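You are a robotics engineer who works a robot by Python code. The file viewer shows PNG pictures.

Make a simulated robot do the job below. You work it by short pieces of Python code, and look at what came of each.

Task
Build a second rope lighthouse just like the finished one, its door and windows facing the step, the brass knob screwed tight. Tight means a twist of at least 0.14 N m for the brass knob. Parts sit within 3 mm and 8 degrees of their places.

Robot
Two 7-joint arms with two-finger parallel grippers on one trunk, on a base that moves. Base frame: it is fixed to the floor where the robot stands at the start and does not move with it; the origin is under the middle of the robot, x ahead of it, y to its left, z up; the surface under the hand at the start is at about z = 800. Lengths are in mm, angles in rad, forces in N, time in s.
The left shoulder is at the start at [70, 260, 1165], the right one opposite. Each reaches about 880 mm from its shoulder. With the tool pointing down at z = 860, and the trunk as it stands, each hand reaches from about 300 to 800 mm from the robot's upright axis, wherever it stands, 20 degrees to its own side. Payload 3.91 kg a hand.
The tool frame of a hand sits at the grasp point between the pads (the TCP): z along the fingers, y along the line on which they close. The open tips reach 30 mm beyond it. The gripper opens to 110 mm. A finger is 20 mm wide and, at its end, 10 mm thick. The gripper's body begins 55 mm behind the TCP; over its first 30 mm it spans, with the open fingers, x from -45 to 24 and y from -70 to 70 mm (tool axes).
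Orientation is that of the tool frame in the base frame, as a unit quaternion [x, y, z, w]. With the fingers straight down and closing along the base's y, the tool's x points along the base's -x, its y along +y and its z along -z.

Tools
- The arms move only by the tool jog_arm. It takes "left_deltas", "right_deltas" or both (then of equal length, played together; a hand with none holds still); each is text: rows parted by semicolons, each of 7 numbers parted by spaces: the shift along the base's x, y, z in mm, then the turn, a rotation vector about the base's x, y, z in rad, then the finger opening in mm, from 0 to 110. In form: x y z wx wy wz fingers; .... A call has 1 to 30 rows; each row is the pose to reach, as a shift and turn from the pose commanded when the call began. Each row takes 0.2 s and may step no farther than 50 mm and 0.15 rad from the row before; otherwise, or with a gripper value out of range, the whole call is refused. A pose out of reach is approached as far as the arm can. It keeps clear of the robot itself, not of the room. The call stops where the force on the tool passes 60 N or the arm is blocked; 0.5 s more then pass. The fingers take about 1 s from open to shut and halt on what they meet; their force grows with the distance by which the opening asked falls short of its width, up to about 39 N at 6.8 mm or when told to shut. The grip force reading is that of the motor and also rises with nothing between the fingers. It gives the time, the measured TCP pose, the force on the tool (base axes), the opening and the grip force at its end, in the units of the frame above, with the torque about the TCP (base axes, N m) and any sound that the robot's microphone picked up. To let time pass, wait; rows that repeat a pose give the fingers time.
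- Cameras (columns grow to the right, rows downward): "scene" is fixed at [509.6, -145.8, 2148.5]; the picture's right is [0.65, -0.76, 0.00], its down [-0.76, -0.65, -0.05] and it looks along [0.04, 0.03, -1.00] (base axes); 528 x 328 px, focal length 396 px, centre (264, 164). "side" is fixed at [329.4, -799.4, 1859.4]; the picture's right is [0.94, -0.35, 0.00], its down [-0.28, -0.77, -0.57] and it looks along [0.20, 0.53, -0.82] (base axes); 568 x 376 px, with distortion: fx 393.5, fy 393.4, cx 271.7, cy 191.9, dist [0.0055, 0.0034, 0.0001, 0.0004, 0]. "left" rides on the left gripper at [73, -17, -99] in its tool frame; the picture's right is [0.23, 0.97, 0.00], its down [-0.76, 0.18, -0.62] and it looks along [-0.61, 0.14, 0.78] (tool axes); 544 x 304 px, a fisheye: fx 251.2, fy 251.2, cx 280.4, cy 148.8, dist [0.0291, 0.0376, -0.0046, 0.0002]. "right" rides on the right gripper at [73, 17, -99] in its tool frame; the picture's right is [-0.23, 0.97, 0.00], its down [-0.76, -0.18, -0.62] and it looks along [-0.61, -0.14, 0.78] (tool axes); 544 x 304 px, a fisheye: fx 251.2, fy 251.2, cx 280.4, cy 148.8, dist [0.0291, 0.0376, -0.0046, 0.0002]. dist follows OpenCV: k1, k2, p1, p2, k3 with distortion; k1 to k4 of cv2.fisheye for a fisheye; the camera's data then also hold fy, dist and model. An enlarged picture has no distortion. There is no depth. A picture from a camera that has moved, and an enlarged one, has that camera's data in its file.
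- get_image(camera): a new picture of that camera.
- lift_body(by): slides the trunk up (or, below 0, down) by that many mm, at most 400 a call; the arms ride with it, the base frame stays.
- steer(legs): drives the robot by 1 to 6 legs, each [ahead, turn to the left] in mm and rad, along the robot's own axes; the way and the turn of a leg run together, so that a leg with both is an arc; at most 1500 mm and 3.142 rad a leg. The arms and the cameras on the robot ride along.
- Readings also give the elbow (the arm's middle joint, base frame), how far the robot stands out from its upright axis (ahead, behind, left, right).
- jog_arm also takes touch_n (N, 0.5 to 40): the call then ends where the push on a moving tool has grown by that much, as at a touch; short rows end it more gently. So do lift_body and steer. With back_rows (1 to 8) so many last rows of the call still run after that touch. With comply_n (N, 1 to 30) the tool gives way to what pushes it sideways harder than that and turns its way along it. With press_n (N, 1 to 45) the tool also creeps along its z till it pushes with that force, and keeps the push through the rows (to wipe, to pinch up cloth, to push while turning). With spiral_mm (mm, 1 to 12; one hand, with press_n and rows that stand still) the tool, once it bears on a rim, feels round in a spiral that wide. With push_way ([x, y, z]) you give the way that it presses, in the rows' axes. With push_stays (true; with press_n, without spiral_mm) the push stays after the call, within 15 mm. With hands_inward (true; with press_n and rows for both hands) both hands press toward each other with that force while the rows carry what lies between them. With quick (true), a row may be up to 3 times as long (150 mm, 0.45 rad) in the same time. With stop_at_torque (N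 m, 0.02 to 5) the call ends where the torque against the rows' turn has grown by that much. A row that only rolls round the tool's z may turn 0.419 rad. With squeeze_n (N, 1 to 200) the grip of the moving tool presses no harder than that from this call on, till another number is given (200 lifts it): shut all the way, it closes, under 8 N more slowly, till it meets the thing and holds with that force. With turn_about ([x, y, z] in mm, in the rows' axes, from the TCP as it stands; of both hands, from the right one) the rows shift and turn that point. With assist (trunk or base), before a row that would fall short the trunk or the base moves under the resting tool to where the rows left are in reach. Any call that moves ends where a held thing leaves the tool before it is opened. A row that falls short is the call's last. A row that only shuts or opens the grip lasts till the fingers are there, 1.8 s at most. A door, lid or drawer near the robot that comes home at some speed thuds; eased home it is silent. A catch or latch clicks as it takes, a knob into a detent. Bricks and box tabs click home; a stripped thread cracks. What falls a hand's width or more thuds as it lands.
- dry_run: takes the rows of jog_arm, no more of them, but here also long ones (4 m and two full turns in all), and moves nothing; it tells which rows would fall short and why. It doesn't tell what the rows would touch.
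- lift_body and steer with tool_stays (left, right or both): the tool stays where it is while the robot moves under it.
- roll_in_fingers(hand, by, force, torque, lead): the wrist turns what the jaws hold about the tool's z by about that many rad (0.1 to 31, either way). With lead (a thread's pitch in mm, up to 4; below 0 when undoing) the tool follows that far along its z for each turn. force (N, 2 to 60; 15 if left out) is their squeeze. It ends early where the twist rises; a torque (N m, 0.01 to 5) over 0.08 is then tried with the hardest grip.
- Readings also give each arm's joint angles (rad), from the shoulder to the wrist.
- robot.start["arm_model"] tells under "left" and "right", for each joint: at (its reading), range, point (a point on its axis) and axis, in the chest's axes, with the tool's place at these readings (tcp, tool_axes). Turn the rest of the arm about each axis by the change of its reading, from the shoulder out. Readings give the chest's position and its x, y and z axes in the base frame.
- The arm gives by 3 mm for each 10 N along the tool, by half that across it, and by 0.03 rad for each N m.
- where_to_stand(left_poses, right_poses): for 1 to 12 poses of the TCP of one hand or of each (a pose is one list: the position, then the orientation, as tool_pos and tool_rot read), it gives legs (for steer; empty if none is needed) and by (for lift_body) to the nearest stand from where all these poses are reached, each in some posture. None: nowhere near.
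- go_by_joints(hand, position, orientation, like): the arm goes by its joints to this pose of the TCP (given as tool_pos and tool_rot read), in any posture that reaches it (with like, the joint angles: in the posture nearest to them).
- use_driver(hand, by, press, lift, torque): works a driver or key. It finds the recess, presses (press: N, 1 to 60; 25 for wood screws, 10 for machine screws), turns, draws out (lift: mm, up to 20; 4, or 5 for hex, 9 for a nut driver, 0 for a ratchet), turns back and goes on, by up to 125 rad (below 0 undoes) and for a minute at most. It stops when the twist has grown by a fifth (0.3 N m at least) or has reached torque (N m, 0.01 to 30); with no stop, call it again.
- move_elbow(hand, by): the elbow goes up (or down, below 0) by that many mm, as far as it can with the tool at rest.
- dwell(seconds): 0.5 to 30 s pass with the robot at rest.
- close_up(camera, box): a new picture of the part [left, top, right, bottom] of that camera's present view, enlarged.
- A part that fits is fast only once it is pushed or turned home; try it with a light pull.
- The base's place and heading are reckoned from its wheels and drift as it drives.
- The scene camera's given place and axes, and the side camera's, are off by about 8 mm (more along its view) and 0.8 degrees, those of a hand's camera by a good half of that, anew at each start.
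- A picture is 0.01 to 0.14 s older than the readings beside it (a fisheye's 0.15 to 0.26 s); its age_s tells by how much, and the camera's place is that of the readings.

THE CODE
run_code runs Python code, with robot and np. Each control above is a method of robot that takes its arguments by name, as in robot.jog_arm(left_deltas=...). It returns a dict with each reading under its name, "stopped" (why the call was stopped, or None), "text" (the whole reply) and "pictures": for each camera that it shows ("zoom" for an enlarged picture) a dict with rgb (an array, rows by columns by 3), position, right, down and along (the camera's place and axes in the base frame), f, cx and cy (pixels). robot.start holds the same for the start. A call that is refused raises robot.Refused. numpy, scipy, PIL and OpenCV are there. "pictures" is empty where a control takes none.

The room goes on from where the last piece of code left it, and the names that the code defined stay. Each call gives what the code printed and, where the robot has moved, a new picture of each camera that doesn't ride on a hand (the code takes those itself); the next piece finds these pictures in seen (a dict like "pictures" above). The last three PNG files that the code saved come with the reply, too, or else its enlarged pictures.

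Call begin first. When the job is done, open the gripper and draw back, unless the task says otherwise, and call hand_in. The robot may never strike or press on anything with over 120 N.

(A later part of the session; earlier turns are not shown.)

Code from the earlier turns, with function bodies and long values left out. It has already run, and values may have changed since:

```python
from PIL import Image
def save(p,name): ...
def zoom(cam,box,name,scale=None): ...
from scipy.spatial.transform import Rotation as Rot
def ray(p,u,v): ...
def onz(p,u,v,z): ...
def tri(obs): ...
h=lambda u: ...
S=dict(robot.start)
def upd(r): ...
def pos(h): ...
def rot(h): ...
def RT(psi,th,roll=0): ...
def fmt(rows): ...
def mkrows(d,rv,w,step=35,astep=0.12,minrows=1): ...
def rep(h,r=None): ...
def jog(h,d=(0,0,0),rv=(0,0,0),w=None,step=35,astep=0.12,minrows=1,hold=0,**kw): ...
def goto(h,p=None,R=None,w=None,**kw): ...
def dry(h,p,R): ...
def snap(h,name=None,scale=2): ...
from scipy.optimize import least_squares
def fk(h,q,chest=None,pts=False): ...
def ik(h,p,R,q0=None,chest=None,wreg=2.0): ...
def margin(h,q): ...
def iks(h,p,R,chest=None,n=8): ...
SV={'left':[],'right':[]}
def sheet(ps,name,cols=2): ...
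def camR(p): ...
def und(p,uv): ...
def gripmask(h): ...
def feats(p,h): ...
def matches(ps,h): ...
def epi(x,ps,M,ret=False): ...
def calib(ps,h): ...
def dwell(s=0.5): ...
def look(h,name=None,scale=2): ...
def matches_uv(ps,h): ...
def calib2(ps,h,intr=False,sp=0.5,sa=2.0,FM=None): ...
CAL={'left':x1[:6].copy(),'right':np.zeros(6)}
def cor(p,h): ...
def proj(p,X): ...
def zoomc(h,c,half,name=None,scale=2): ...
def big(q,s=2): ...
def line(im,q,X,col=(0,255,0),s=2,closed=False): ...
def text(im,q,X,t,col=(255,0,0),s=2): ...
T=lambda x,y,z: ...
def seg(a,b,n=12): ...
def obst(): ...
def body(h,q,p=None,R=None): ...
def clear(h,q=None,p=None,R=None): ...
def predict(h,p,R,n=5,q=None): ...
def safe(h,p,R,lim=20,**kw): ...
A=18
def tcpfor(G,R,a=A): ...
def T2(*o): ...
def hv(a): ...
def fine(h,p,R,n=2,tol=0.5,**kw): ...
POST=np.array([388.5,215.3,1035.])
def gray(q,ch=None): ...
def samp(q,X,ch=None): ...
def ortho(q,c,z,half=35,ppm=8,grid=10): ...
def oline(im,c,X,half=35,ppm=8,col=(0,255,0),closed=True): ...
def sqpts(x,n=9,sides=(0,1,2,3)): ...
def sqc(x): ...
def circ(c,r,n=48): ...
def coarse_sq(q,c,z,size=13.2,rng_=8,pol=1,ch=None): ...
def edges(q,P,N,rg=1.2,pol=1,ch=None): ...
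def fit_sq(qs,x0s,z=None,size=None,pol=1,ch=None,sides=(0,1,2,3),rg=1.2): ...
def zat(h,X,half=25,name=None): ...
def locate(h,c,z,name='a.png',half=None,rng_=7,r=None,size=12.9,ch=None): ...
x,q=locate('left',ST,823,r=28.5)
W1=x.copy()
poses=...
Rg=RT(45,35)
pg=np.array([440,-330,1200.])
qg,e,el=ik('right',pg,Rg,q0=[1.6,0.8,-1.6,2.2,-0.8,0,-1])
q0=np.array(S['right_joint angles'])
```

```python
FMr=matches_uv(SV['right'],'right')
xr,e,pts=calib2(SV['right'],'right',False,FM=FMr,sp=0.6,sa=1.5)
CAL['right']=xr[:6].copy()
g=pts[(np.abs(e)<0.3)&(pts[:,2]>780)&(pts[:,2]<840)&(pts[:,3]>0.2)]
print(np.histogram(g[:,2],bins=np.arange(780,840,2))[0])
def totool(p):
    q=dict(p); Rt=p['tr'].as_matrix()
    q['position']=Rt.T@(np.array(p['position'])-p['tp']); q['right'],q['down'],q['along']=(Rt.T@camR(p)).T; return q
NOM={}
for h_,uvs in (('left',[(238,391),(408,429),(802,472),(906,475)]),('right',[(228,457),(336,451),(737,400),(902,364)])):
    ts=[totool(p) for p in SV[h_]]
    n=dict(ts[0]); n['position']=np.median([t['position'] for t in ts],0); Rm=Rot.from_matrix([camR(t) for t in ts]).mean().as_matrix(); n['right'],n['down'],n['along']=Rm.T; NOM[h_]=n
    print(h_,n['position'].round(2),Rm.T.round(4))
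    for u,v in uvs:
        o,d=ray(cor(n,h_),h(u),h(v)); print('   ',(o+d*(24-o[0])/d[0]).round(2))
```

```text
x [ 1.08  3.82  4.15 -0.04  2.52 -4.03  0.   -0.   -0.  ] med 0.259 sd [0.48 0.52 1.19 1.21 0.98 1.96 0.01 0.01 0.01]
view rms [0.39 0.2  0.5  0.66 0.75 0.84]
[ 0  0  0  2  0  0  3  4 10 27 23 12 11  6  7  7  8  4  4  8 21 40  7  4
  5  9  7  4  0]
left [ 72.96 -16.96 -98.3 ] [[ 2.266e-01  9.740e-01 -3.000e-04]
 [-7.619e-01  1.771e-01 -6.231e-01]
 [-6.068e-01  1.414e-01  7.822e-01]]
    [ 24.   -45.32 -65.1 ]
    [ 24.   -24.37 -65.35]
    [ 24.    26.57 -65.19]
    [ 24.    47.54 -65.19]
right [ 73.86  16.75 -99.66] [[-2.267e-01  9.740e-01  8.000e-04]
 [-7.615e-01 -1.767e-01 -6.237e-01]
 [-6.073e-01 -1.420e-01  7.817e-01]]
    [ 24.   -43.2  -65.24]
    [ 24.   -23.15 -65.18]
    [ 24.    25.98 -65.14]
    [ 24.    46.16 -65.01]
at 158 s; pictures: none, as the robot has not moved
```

```python
r=robot.get_image(camera='right'); print(r.keys()); print(r['pictures']['right']['position'], r.get('right_tool_pos'), pos('right'))
PSI=52.6; R=RT(PSI,50)
safe('right',tcpfor([POST[0]-25,POST[1]-35,1085],R),R,w=76)
safe('right',tcpfor([POST[0],POST[1],1075],R),R)
dwell()
p=cor(snap('right','a.png'),'right')
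qr1=zoomc('right',proj(p,[POST[0],POST[1],940])[0],55,'b.png')
pl=cor(snap('left'),'left'); ql1=zoomc('left',proj(pl,[POST[0],POST[1],940])[0],80,'c.png')
```

```text
dict_keys(['stopped', 'text', 'taken', 'pictures'])
[ 455.4   57.4 1173.9] None [ 438.9   61.3 1050.7]
   right [ 355.7  170.  1093.7] q [1.95, -0.323, -1.84, 2.173, -1.023, -0.789, -0.031] clear [(127, 'grip', 'post'), (134, 'neck', 'post')]
   right [ 380.4  205.5 1088.2] q [1.887, -0.33, -1.838, 1.998, -0.935, -0.724, -0.236] clear [(91, 'grip', 'post'), (100, 'neck', 'post')]
at 161 s; pictures: scene, side, a.png, b.png, c.png
```

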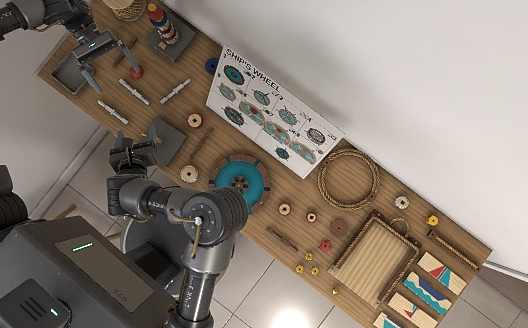

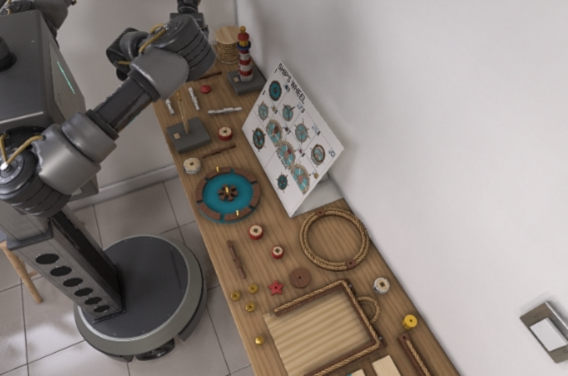

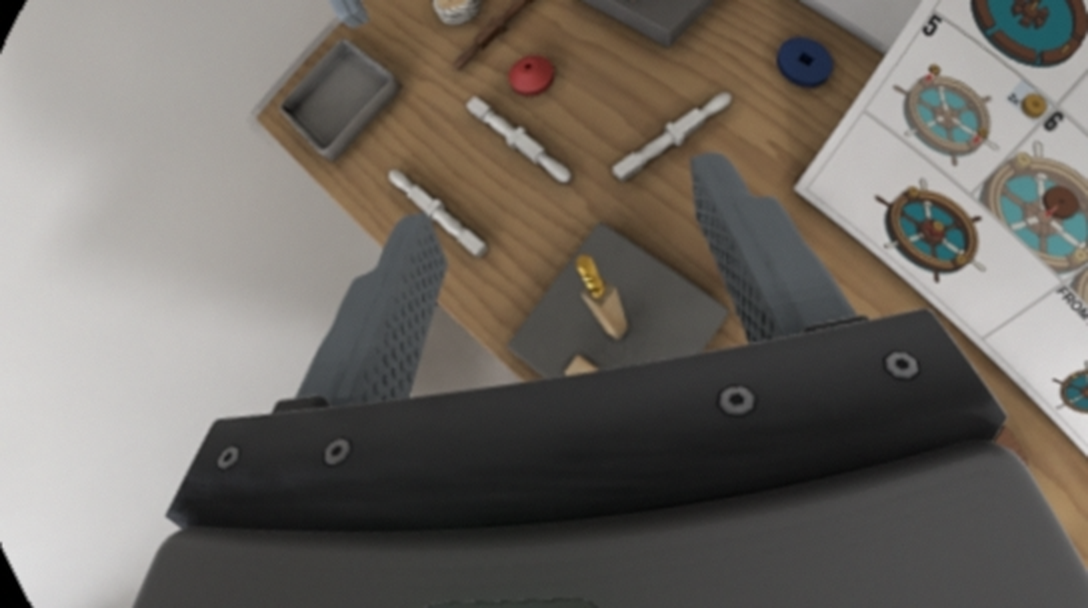

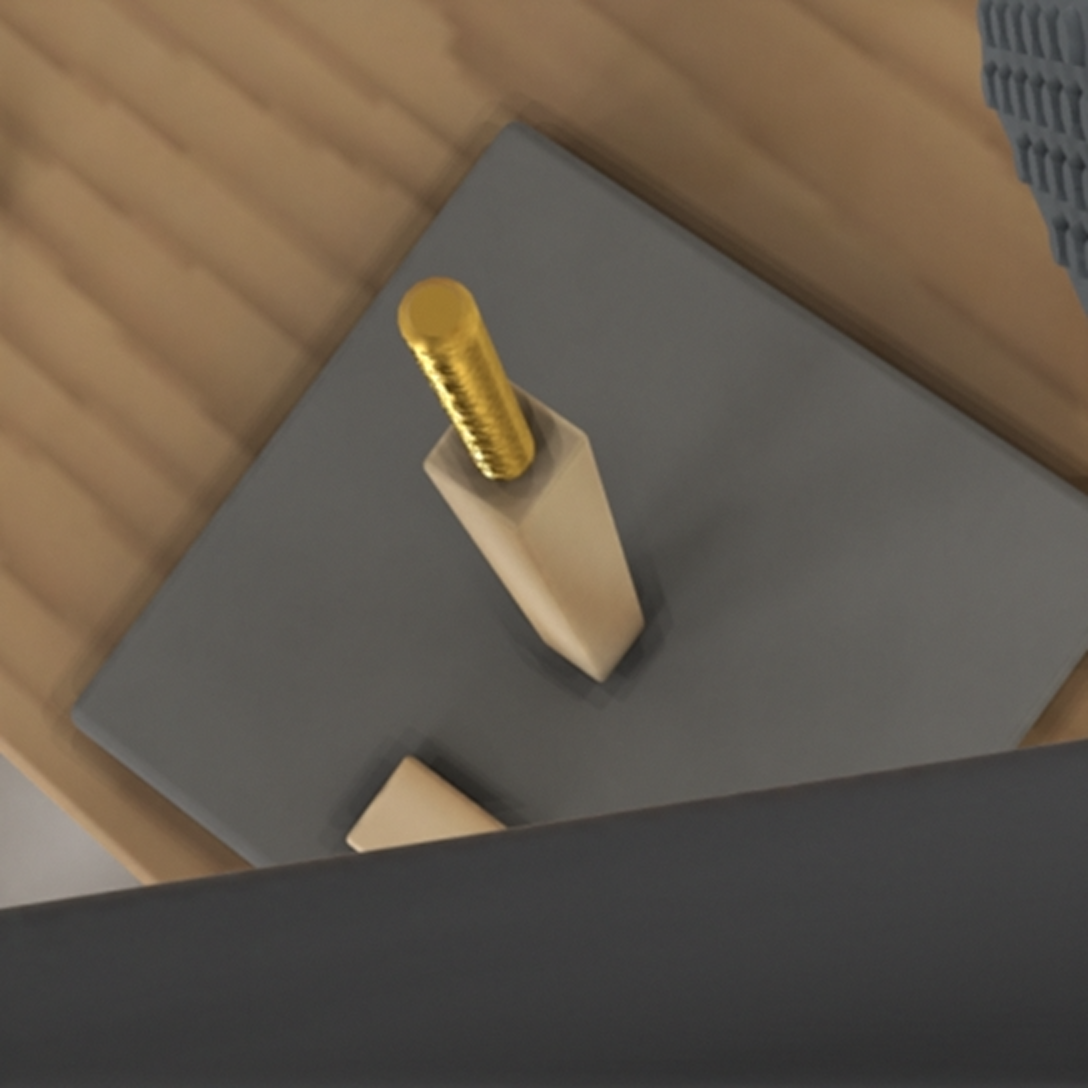

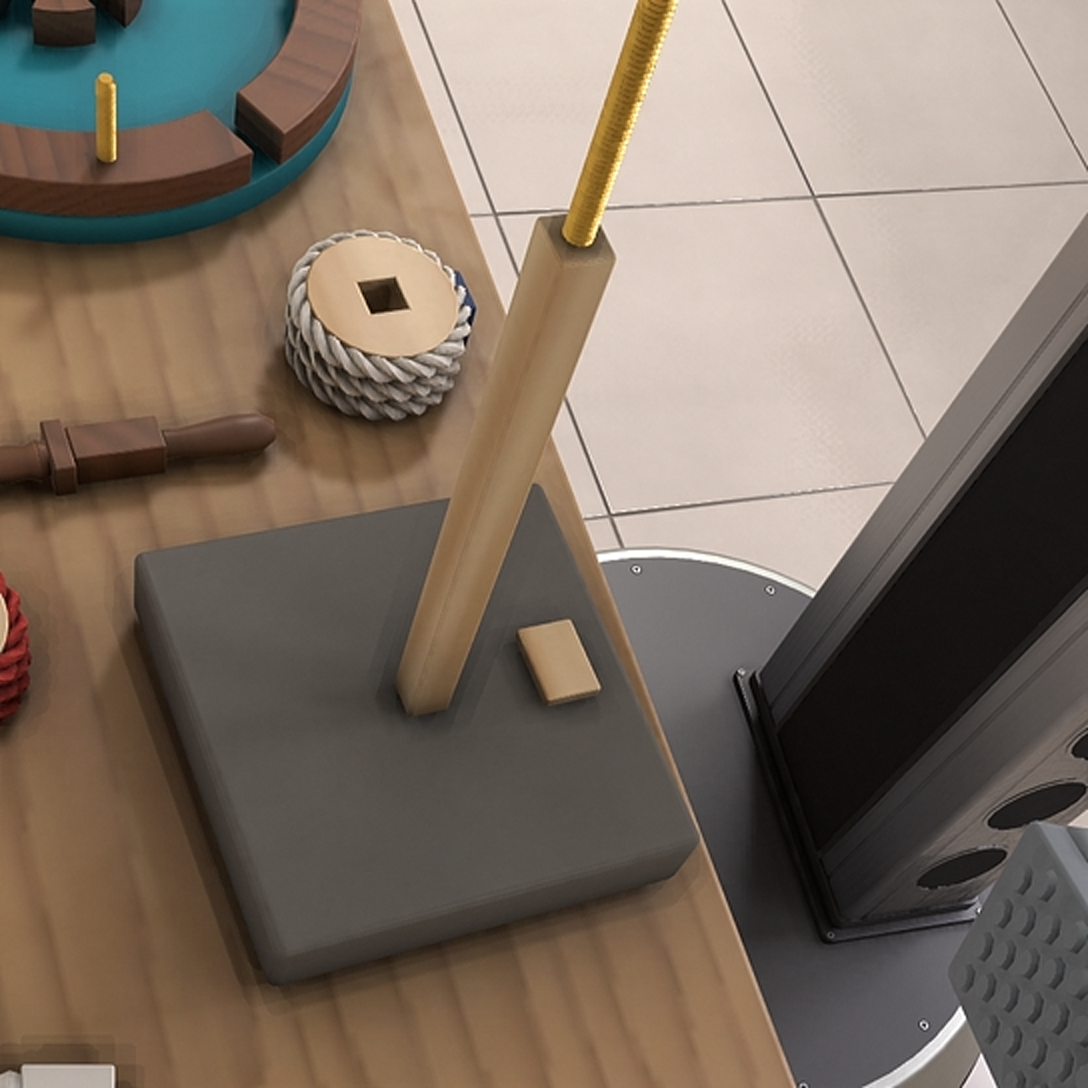

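```python
print('tip R',onz(qr1,h(436),h(311),1035).round(1))
c=[onz(qr1,h(u),h(v),980.5) for u,v in [(424,465),(519,527),(589,434)]]; print(np.round(c,1),((c[0]+c[2])/2).round(1))
c=[onz(ql1,h(u),h(v),980.5) for u,v in [(538,218),(561,263),(616,257)]]; print(np.round(c,1),((c[0]+c[2])/2).round(1))
print(T2((qr1,424,465),(ql1,616,257)),T2((qr1,589,434),(ql1,538,218)))
def ang(a,b): d=b-a; return round(float(np.degrees(np.arctan2(d[1],d[0]))),2)
a,b,c=[onz(qr1,h(u),h(v),830) for u,v in [(70,716),(515,118),(1087,497)]]; print(a.round(1),b.round(1),ang(a,b),ang(c,b))
a,b,c=[onz(ql1,h(u),h(v),830) for u,v in [(540,483),(138,554),(700,840)]]; print(a.round(1),b.round(1),ang(a,b),ang(a,c))
print('drum',fit_sq([ql1],[coarse_sq(ql1,W1,823,13)],z=823))
safe('right',tcpfor([370,110,1090],R),R)
safe('right',tcpfor([W1[0],W1[1],960],R),R)
safe('right',tcpfor([W1[0],W1[1],875],R),R)
x,q=locate('right',W1,823,r=28.5)
print(fit_sq([q,ql1],[x,coarse_sq(ql1,W1,823,13)]))
```

```text
tip R [ 391.   215.8 1035. ]
[[384.7 220.7 980.5]
 [386.5 209.8 980.5]
 [397.5 211.1 980.5]] [391.1 215.9 980.5]
[[397.2 214.  980.5]
 [395.6 224.5 980.5]
 [384.7 223.4 980.5]] [390.9 218.7 980.5]
(array([384.2, 221.4, 978.8]), [0.6, 0.6]) (array([397. , 211.8, 978.8]), [0.8, 0.8])
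[322.6 268.4 830. ] [443.5 283.6 830. ] 7.16 97.2
[338.7 152.1 830. ] [459.5 167.  830. ] 7.05 96.99
drum (array([367.95,  72.81, 823.  ,   7.76,  12.87]), 0.07)
   right [ 360.8   98.4 1104.1] q [1.993, -0.199, -1.88, 2.382, -1.054, -0.855, 0.063] clear [(172, 'grip', 'post'), (185, 'neck', 'post')]
SHORT 4.6 0.005 time: 163.4
left_tool_pos: [471.1, 379.8, 1060.5]
left_tool_rot: [-0.496, 0.711, -0.286, -0.409]
left_force: [1.2, 0.6, 0.2]
left_wrist_torque: [-0.02, -0.03, 0.0]
left_width: 110.0
left_grasp_force: 0.1
left_joint angles: [1.827, 0.984, -2.285, 1.407, -0.897, 1.255, -2.915]
left_elbow: [296.3, 559.
   right [363.5  61.1 967.8] q [1.353, 0.141, -1.965, 2.274, -0.623, -1.18, -0.958] clear [(157, 'grip', 'post'), (175, 'grip', 'table')]
   right [359.6  60.6 886.4] q [1.019, 0.274, -2.051, 2.098, 0.192, -1.089, -1.925] clear [(92, 'grip', 'table'), (111, 'neck', 'table')]
located [370.01  71.42 823.     7.76  12.76] 0.0
(array([368.8 ,  71.65, 821.79,   6.78,  12.86]), 0.28)
at 165 s; pictures: scene, side, a.png
```

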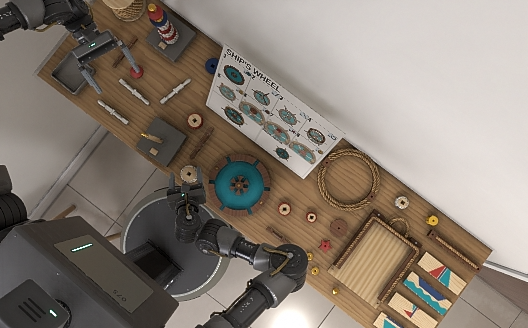

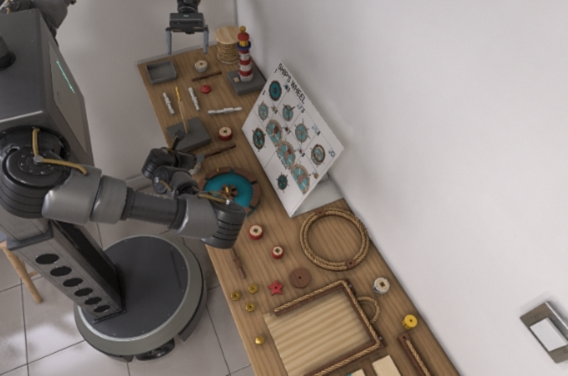

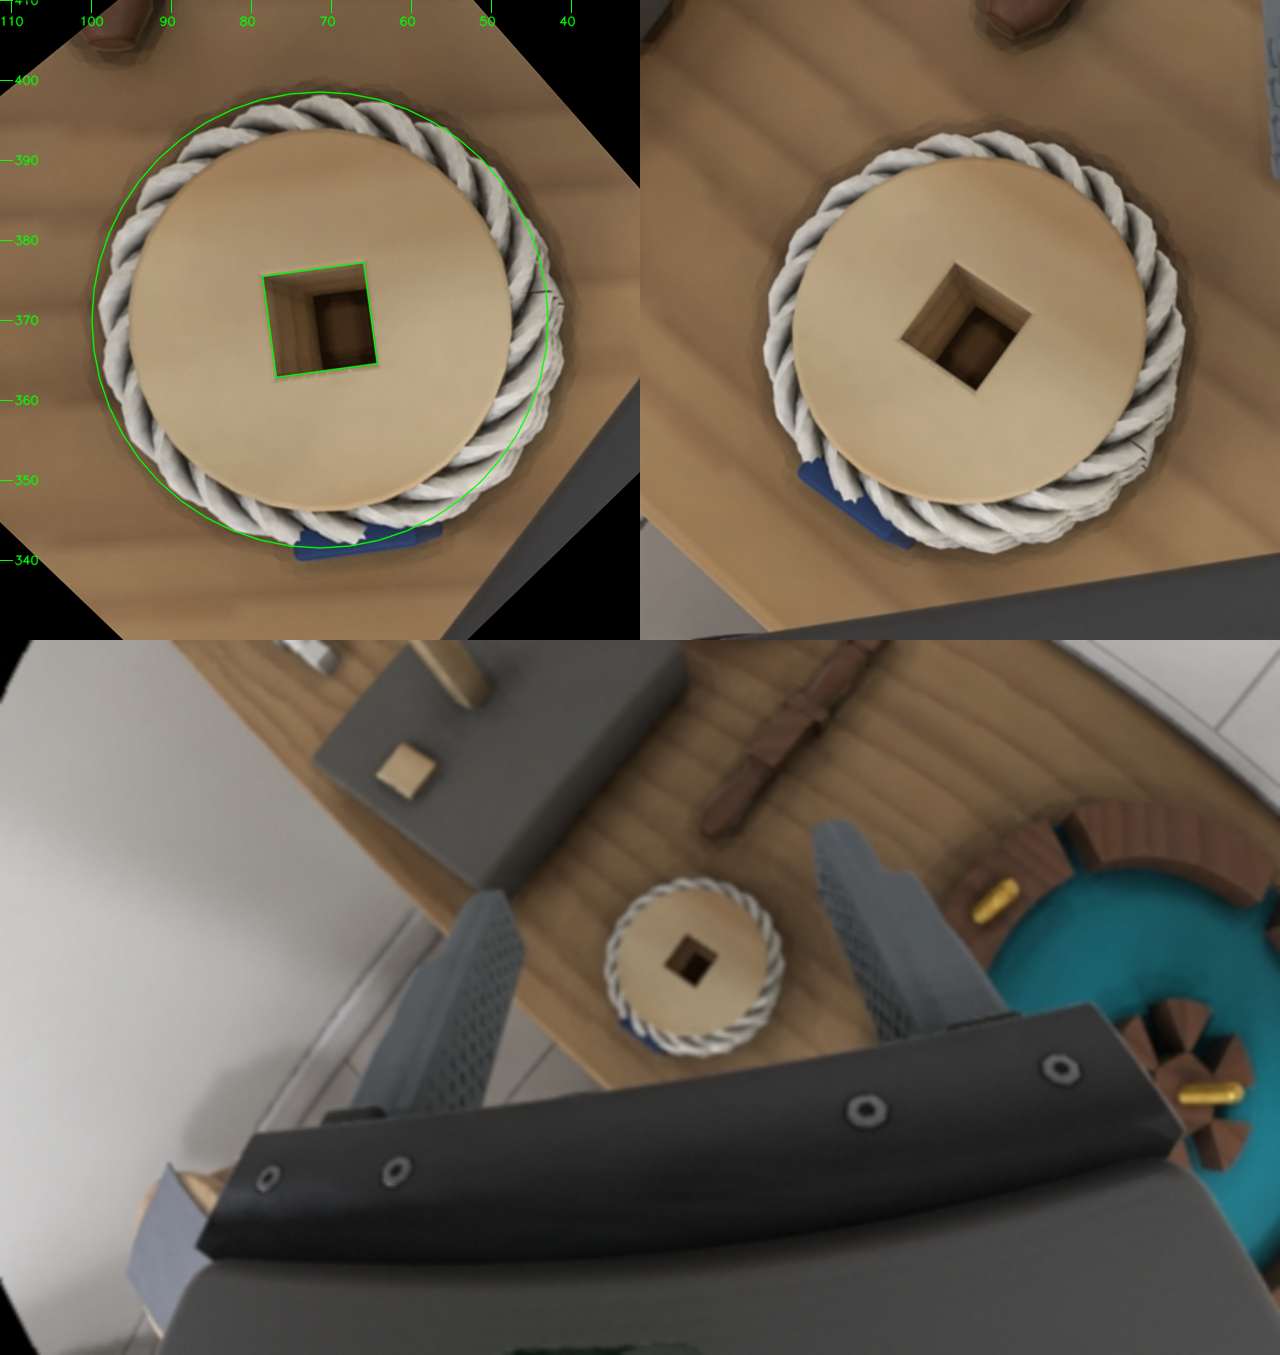

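```python
POST=np.array([391,216,1035.]); YAW=7.1
def pick_tilt(h,xy,R,gz=817.5,sq=12,a=A,lift=50):
    T_=tcpfor([xy[0],xy[1],gz],R,a)
    goto(h,T_+[0,0,22],R,step=20); fine(h,T_+[0,0,22],R,1)
    r=goto(h,T_,R,step=5,touch_n=4); dwell(); rep(h)
    assert not r['stopped']
    jog(h,w=0,squeeze_n=sq); dwell(); rep(h); z0=pos(h)[2]
    jog(h,d=(0,0,lift),step=12); dwell(); return z0
R=RT(52.7,50)
z0=pick_tilt('right',(369.8,71.6),R)
x,q=locate('right',tcpfor(pos('right'),R,-A),822+pos('right')[2]-z0,r=28.5); rep('right')
print(tcpfor(pos('right'),R,-A))
```

```text
SHORT 3.3 0.006 time: 166.0
left_tool_pos: [471.1, 381.8, 1059.7]
left_tool_rot: [-0.496, 0.711, -0.286, -0.409]
left_force: [-0.5, 0.4, -0.9]
left_wrist_torque: [-0.01, 0.0, -0.01]
left_width: 110.0
left_grasp_force: 0.0
left_joint angles: [1.827, 0.984, -2.285, 1.407, -0.899, 1.255, -2.915]
left_elbow: [296.3, 55
right pos [360.2  61.7 828.5] F [0.1, 0.6, -0.4] T [-0.01, 0.04, -0.01] w 75.9 g 0.1 q [0.942, 0.253, -2.14, 1.943, 0.375, -0.974, -2.056] elb [364.2, -328.7, 1052.9] stop: None
right pos [360.   61.6 827.9] F [1.0, 0.3, 0.7] T [0.03, 0.0, 0.0] w 57.2 g 10.9 q [0.942, 0.253, -2.14, 1.941, 0.374, -0.972, -2.054] elb [364.2, -328.7, 1052.9] stop: None
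located [371.52  73.13 873.     7.72  12.81] 0.01
right pos [360.6  60.9 878.8] F [-0.4, -0.1, -0.2] T [0.01, -0.02, 0.03] w 57.2 g 11.0 q [1.012, 0.274, -2.059, 2.082, 0.209, -1.082, -1.944] elb [378.8, -335.7, 1077.7] stop: None
[368.95585284  71.86862471 867.22982303]
at 174 s; pictures: scene, side, a.png
```

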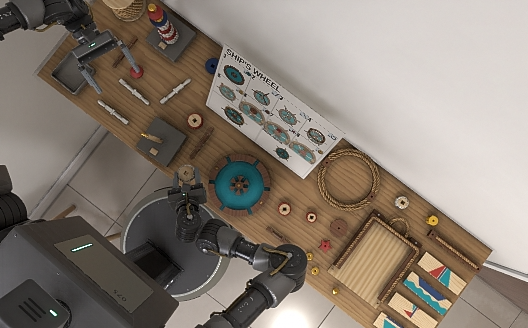

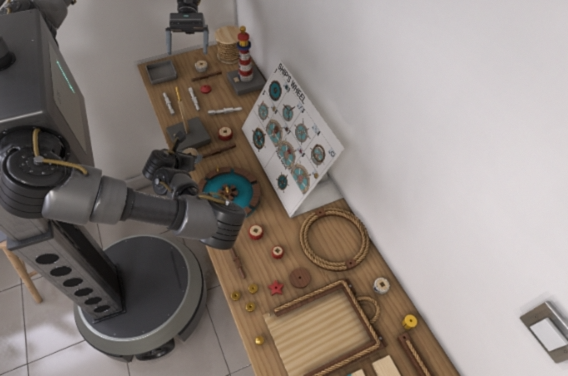

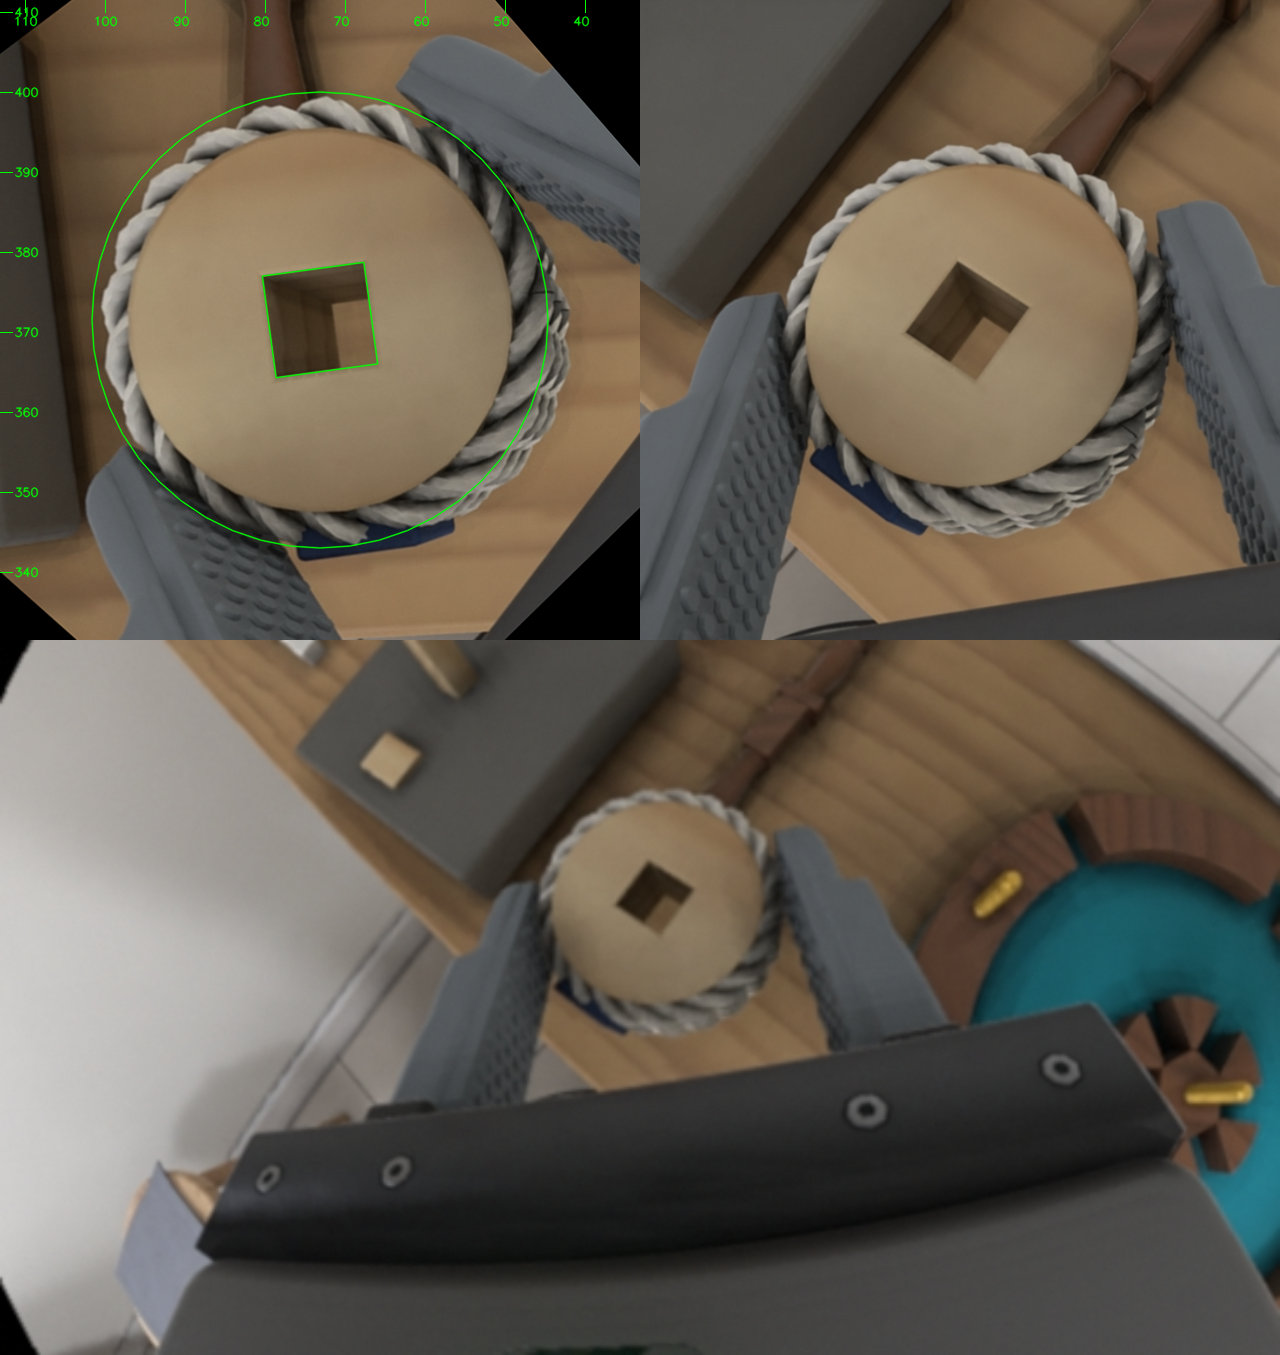

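```python
def hold_ref(q,x):
    Rc=camR(q); return dict(c=Rc.T@(np.array(x[:3])-q['position']), e=Rc.T@hv(x[3]), up=Rc.T@np.array([0,0,1.]), size=x[4], t=q['tr'].inv().apply(np.array(x[:3])-q['tp']))
def held(q,HR):
    Rc=camR(q); X=q['position']+Rc@HR['c']; e=Rc@HR['e']
    return np.array([X[0],X[1],X[2],np.degrees(np.arctan2(e[1],e[0])),HR['size']])
HR=hold_ref(q,x); print(HR)
def place_pose(top,R): return np.array(top,float)-R.apply(HR['t'])
R=RT(52.7+YAW-x[3],50)
safe('right',place_pose([372,75,1085],R),R,step=25)
safe('right',place_pose([POST[0],POST[1],1085],R),R,step=25)
fine('right',place_pose([POST[0],POST[1],1070],R),R)
pl=cor(snap('left'),'left'); ql=zoomc('left',proj(pl,[POST[0],POST[1],1020])[0],50,'b.png')
p=cor(snap('right'),'right'); H=held(p,HR); print(H)
q=zoomc('right',proj(p,H[:3])[0],70,'a.png')
```

```text
{'c': array([ -1.17302235, -20.60718961, 129.81824227]), 'e': array([ 0.58761878, -0.8077828 ,  0.04680927]), 'up': array([-0.16552774, -0.17663692, -0.97025768]), 'size': np.float64(12.81), 't': array([ 6.19443236,  1.2335129 , 16.20391168])}
   right [ 360.4   62.6 1089. ] q [1.901, -0.129, -1.888, 2.477, -1.166, -0.941, 0.099] clear [(189, 'grip', 'post'), (209, 'neck', 'post')]
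   right [ 381.1  204.8 1091.9] q [1.812, -0.312, -1.766, 1.993, -1.047, -0.757, -0.243] clear [(93, 'grip', 'post'), (103, 'neck', 'post')]
[ 391.88806903  213.94560771 1071.08089641    7.22256231   12.81      ]
at 181 s; pictures: scene, side, b.png, a.png
```

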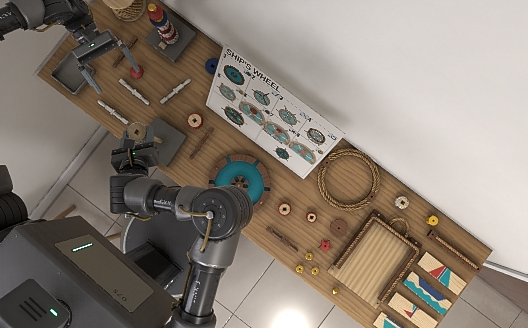

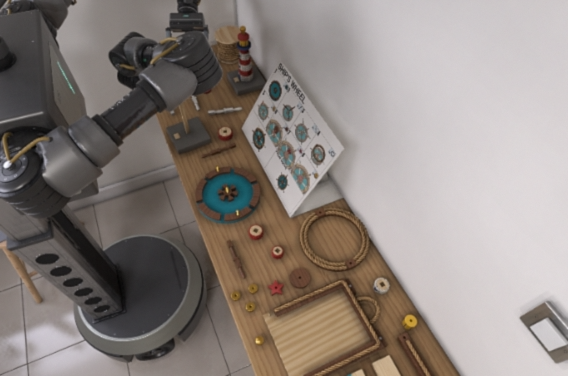

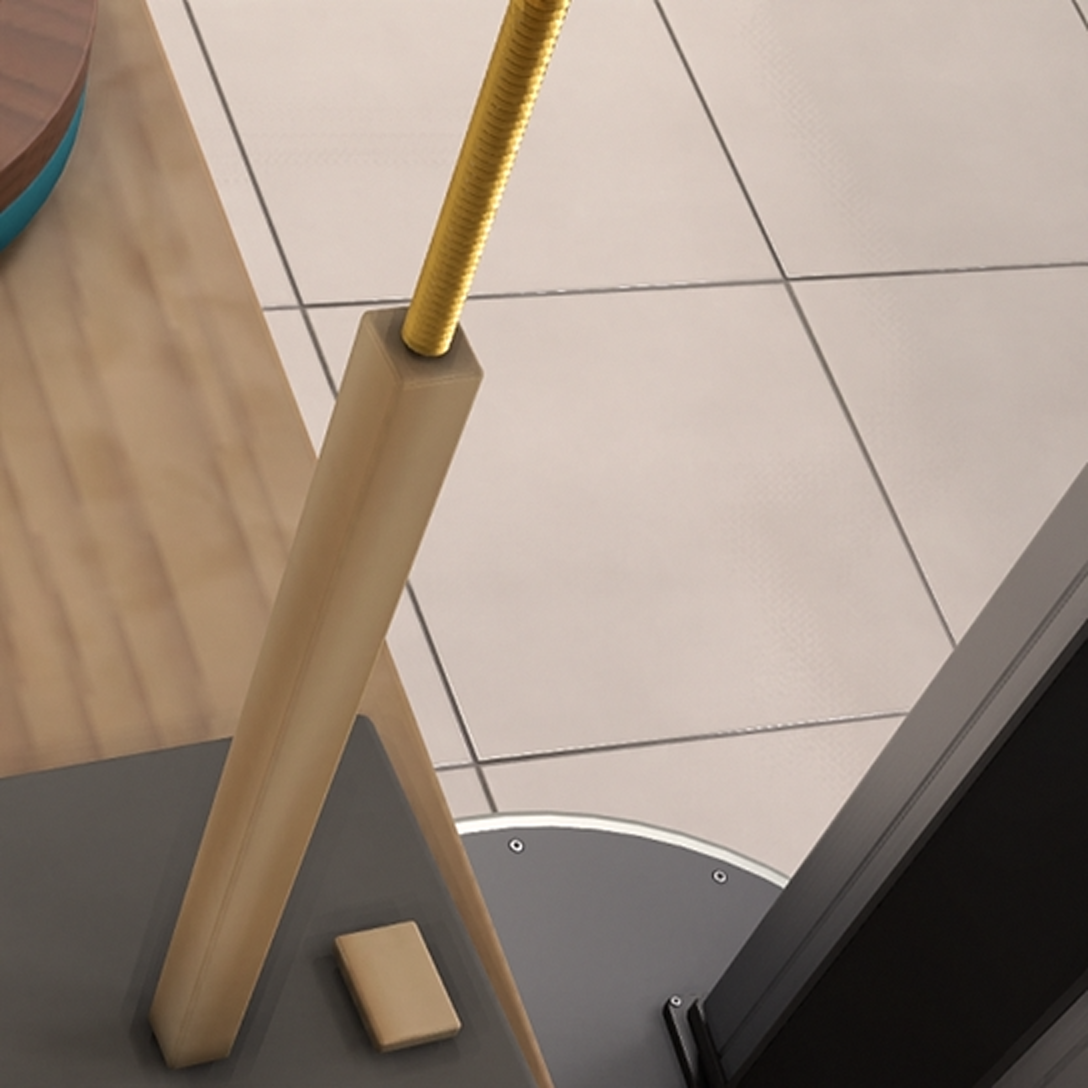

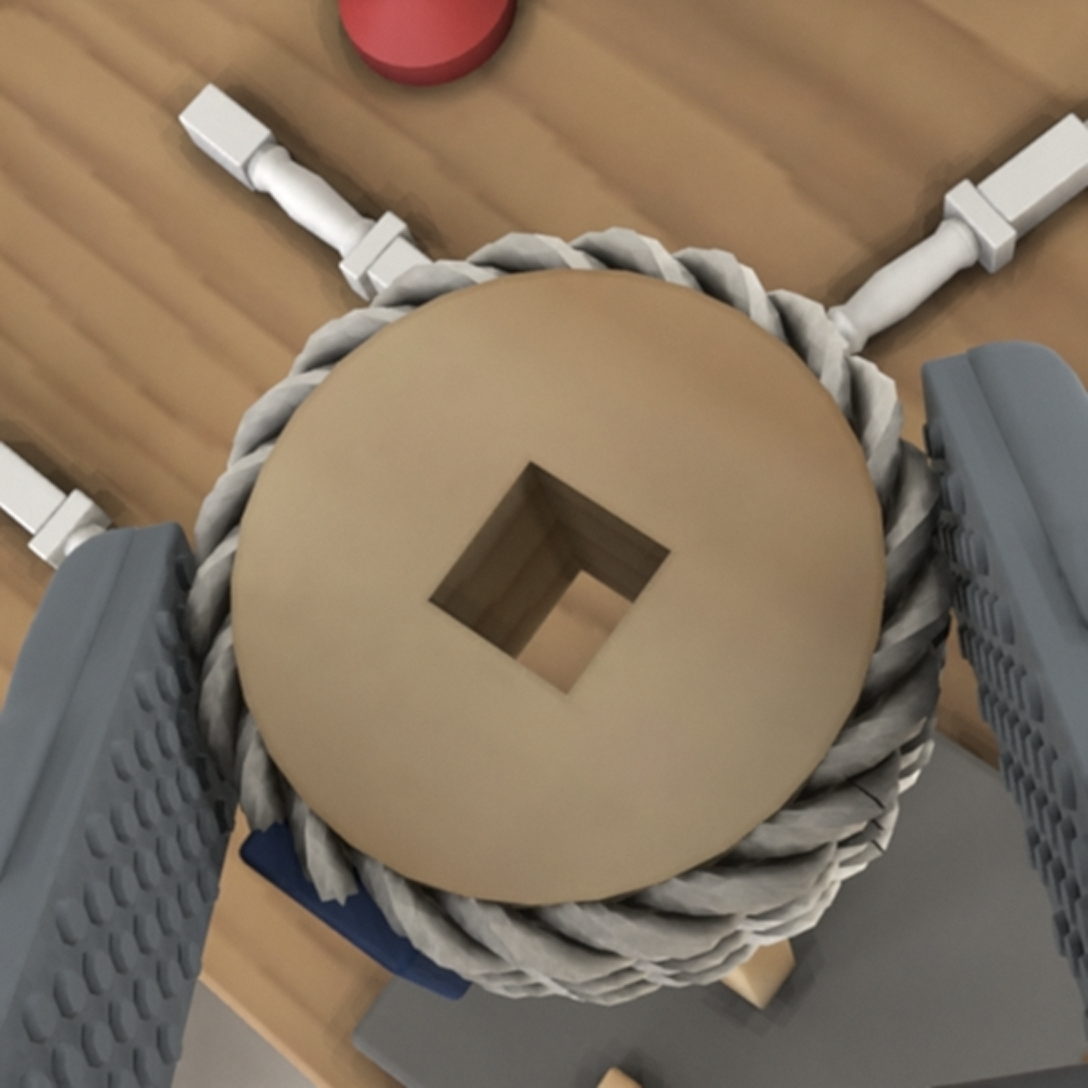

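```python
safe('left',[440,385,1030],RT(-100,80))
def tipview(HR,name='a.png',zt=1035,half=16,ppm=30):
    dwell(); p=cor(snap('right'),'right'); H=held(p,HR)
    q=zoomc('right',proj(p,[H[0],H[1],(H[2]+zt)/2])[0],38); H=held(q,HR)
    a=ortho(q,H,H[2],half,ppm//2*1+0,5); oline(a,H,sqc(H),half,ppm//2)
    return q,H,a
p=cor(snap('right'),'right'); H=held(p,HR); print(H)
jog('right',d=(POST[0]-H[0],(POST[1]-H[1])*0.7,0),hold=1)
r=jog('right',d=(0,0,1034-H[2]),step=3,touch_n=2.5); rep('right')
q,H,a=tipview(HR); print(H)
b=ortho(q,H,1035,16,15,5); oline(b,H,circ(H,3),16,15)
pl=cor(snap('left'),'left'); ql=zoomc('left',proj(pl,[POST[0],POST[1],1010])[0],55,'b.png')
Image.fromarray(np.hstack([a,b])).save('a.png')
```

```text
left [ 439.5  383.4 1029.5] q [1.375, 1.185, -1.88, 1.436, -0.637, 1.374, -2.69] clear [(50, 'upper', 'lwall'), (60, 'fore', 'lwall')]
[ 391.97233239  213.86308465 1071.08508756    7.22533646   12.81      ]
right pos [ 379.8  204.7 1039.1] F [-0.7, 0.1, -0.1] T [0.02, 0.0, -0.03] w 57.2 g 10.8 q [1.695, -0.319, -1.869, 1.957, -0.956, -0.855, -0.347] elb [419.3, -112.0, 1321.5] stop: None
[ 389.81980384  213.96865174 1032.5499309     7.24027414   12.81      ]
at 186 s; pictures: scene, side, b.png, a.png
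```

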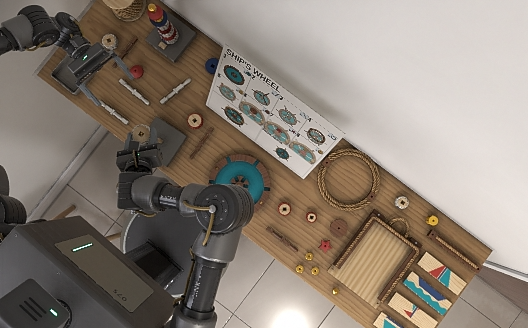

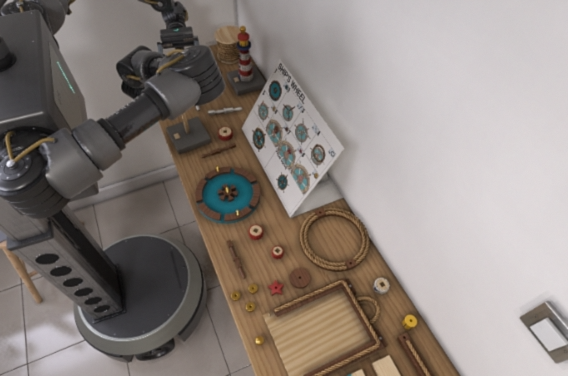

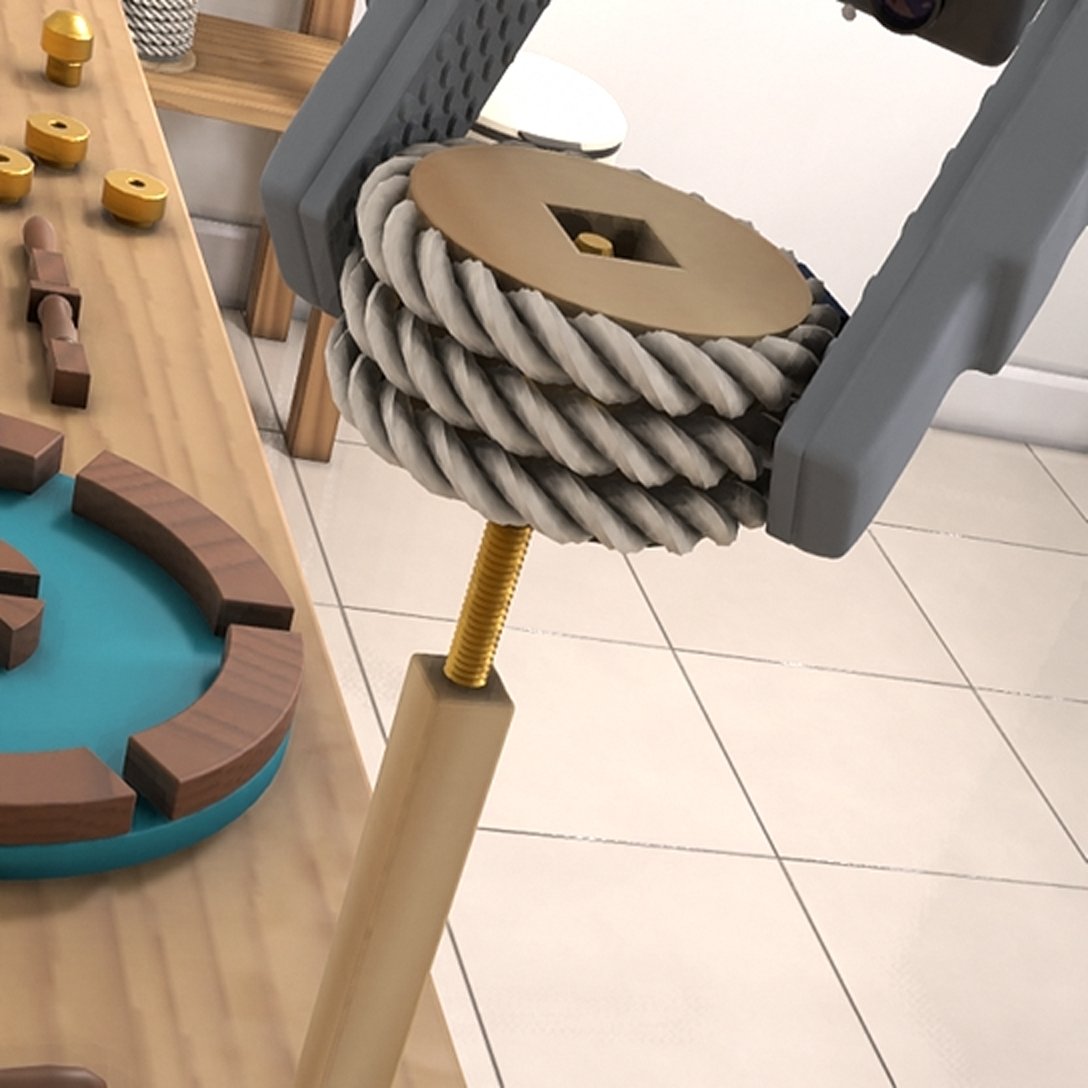

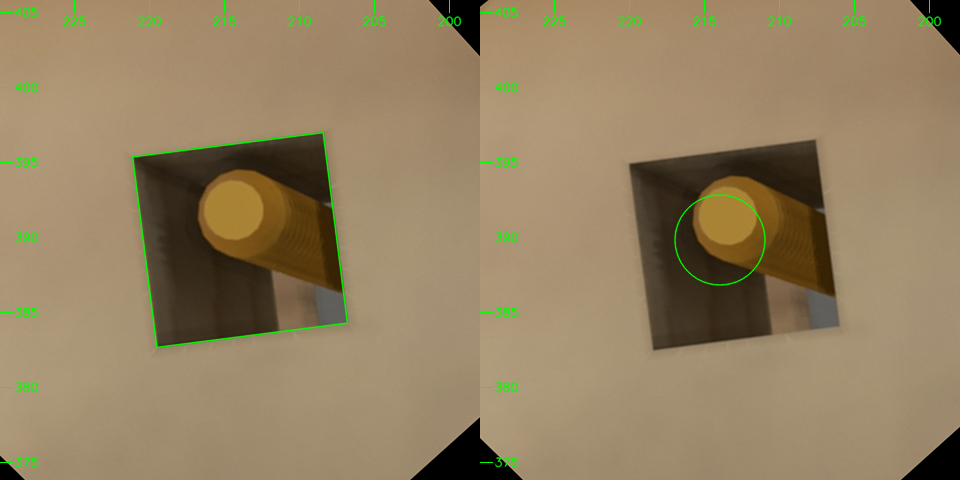

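```python
def fit_circle(q,c,r,rg=0.6,pol=-1,ch=None,free_r=True,angs=None):
    c=np.array(c,float); angs=np.arange(0,360,10) if angs is None else angs
    for it in range(3):
        N=np.array([hv(a) for a in angs]); E,g=edges(q,c+N*r,N,rg,pol,ch); r0=r
        s=least_squares(lambda x:np.r_[np.linalg.norm(E[:,:2]-x[:2],axis=1)-x[2],0 if free_r else 30*(x[2]-r0)],[c[0],c[1],r],loss='cauchy',f_scale=0.07)
        c[:2]=s.x[:2]; r=s.x[2]
    return c,r,float(np.median(np.abs(s.fun)))
def find_disc(q,c,z,r=1.95,rng_=4,pol=0,ch=None):
    g=np.arange(-rng_,rng_+.01,0.15); D=np.stack(np.meshgrid(g,g,[0.],indexing='ij'),-1).reshape(-1,3)+[c[0],c[1],z]
    N=np.array([hv(a) for a in np.arange(0,360,15)])
    i1=samp(q,D[:,None]+N*(r-0.3),ch); o=samp(q,D[:,None]+N*(r+0.3),ch); i2=samp(q,D[:,None]+N*(r*0.5),ch)
    dd=np.abs(i1-o) if pol==0 else np.maximum(-pol*(i1-o),0)
    s=np.sqrt(dd).mean(1)-0.25*np.c_[i1,i2].std(1)
    return fit_circle(q,D[s.argmax()],r,0.35,pol,ch)
tip,rt,e=find_disc(q,H,1035); print('tip',tip.round(2),rt,e,'H',H.round(2))
cs=[(544,203),(646,221),(684,268),(579,253)]
for z in (1032,1033,1034,1035,1036):
    C=np.array([onz(ql,h(u),h(v),z) for u,v in cs]); print(z,C.mean(0).round(2),[np.linalg.norm(C[i]-C[i-1]).round(2) for i in range(4)])
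for z in (1032.5,1035):
    C=np.array([onz(ql,h(u),h(v),z) for u,v in cs]); q2=dict(ql); q2['position']=ql['position']+H[:3]-C.mean(0)
    uv=proj(q,tip)[0]; X,e=tri([(q,*uv),(q2,h(594),h(243))]); print('rel',X-H[:3],e)
```

```text
tip [ 391.45  213.48 1035.  ] 1.9520188527905937 0.0034655822208391474 H [ 389.82  213.97 1032.55    7.24   12.81]
1032 [ 385.63  210.71 1032.  ] [np.float64(13.36), np.float64(13.22), np.float64(12.55), np.float64(13.56)]
1033 [ 386.65  213.76 1033.  ] [np.float64(13.2), np.float64(13.06), np.float64(12.4), np.float64(13.4)]
1034 [ 387.68  216.8  1034.  ] [np.float64(13.04), np.float64(12.9), np.float64(12.25), np.float64(13.23)]
1035 [ 388.7   219.84 1035.  ] [np.float64(12.88), np.float64(12.74), np.float64(12.1), np.float64(13.07)]
1036 [ 389.72  222.89 1036.  ] [np.float64(12.72), np.float64(12.58), np.float64(11.95), np.float64(12.91)]
rel [ 2.18019616  0.73134826 -0.9499309 ] [0.1, 0.1]
rel [ 2.18019616  0.73134826 -0.8499309 ] [0.0, 0.0]
at 186 s; pictures: none, as the robot has not moved
```

```python
ZT=1031.7
def offset(name='a.png',zt=None,show=True):
    zt=ZT if zt is None else zt
    dwell(); p=cor(snap('right'),'right'); H=held(p,HR)
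    q=zoomc('right',proj(p,[H[0],H[1],(H[2]+zt)/2])[0],42); H=held(q,HR)
    tip,rt,e=find_disc(q,H,zt)
    if show:
        a=ortho(q,H,H[2],16,15,5); oline(a,H,sqc(H),16,15)
        b=ortho(q,H,zt,16,15,5); oline(b,H,circ(tip,rt),16,15); oline(b,H,circ(H,0.2),16,15,(255,0,0))
        Image.fromarray(np.hstack([a,b])).save(name)
    d=tip[:2]-H[:2]; print('H',H.round(2),'tip',tip[:2].round(2),'r %.2f e %.3f'%(rt,e),'off',d.round(2),'F',S['right_force'])
    return d,H,q,tip
jog('right',d=(2.2,0.73,0),hold=1)
d,H,q,tip=offset()
r=jog('right',d=(0,0,1005-H[2]),step=3,touch_n=2.5)
d,H,q,tip=offset()
pl=cor(snap('left'),'left'); ql=zoomc('left',proj(pl,[POST[0],POST[1],1005])[0],45,'b.png')
```

```text
H [ 393.18  216.65 1034.05    7.19   12.81] tip [393.57 215.95] r 2.01 e 0.000 off [ 0.39 -0.7 ] F [0.4, -0.4, -0.3]
H [ 391.97  215.19 1005.58    7.26   12.81] tip [392.08 215.75] r 2.06 e 0.063 off [0.12 0.55] F [-0.2, 0.2, -0.2]
at 191 s; pictures: scene, side, a.png, b.png
```

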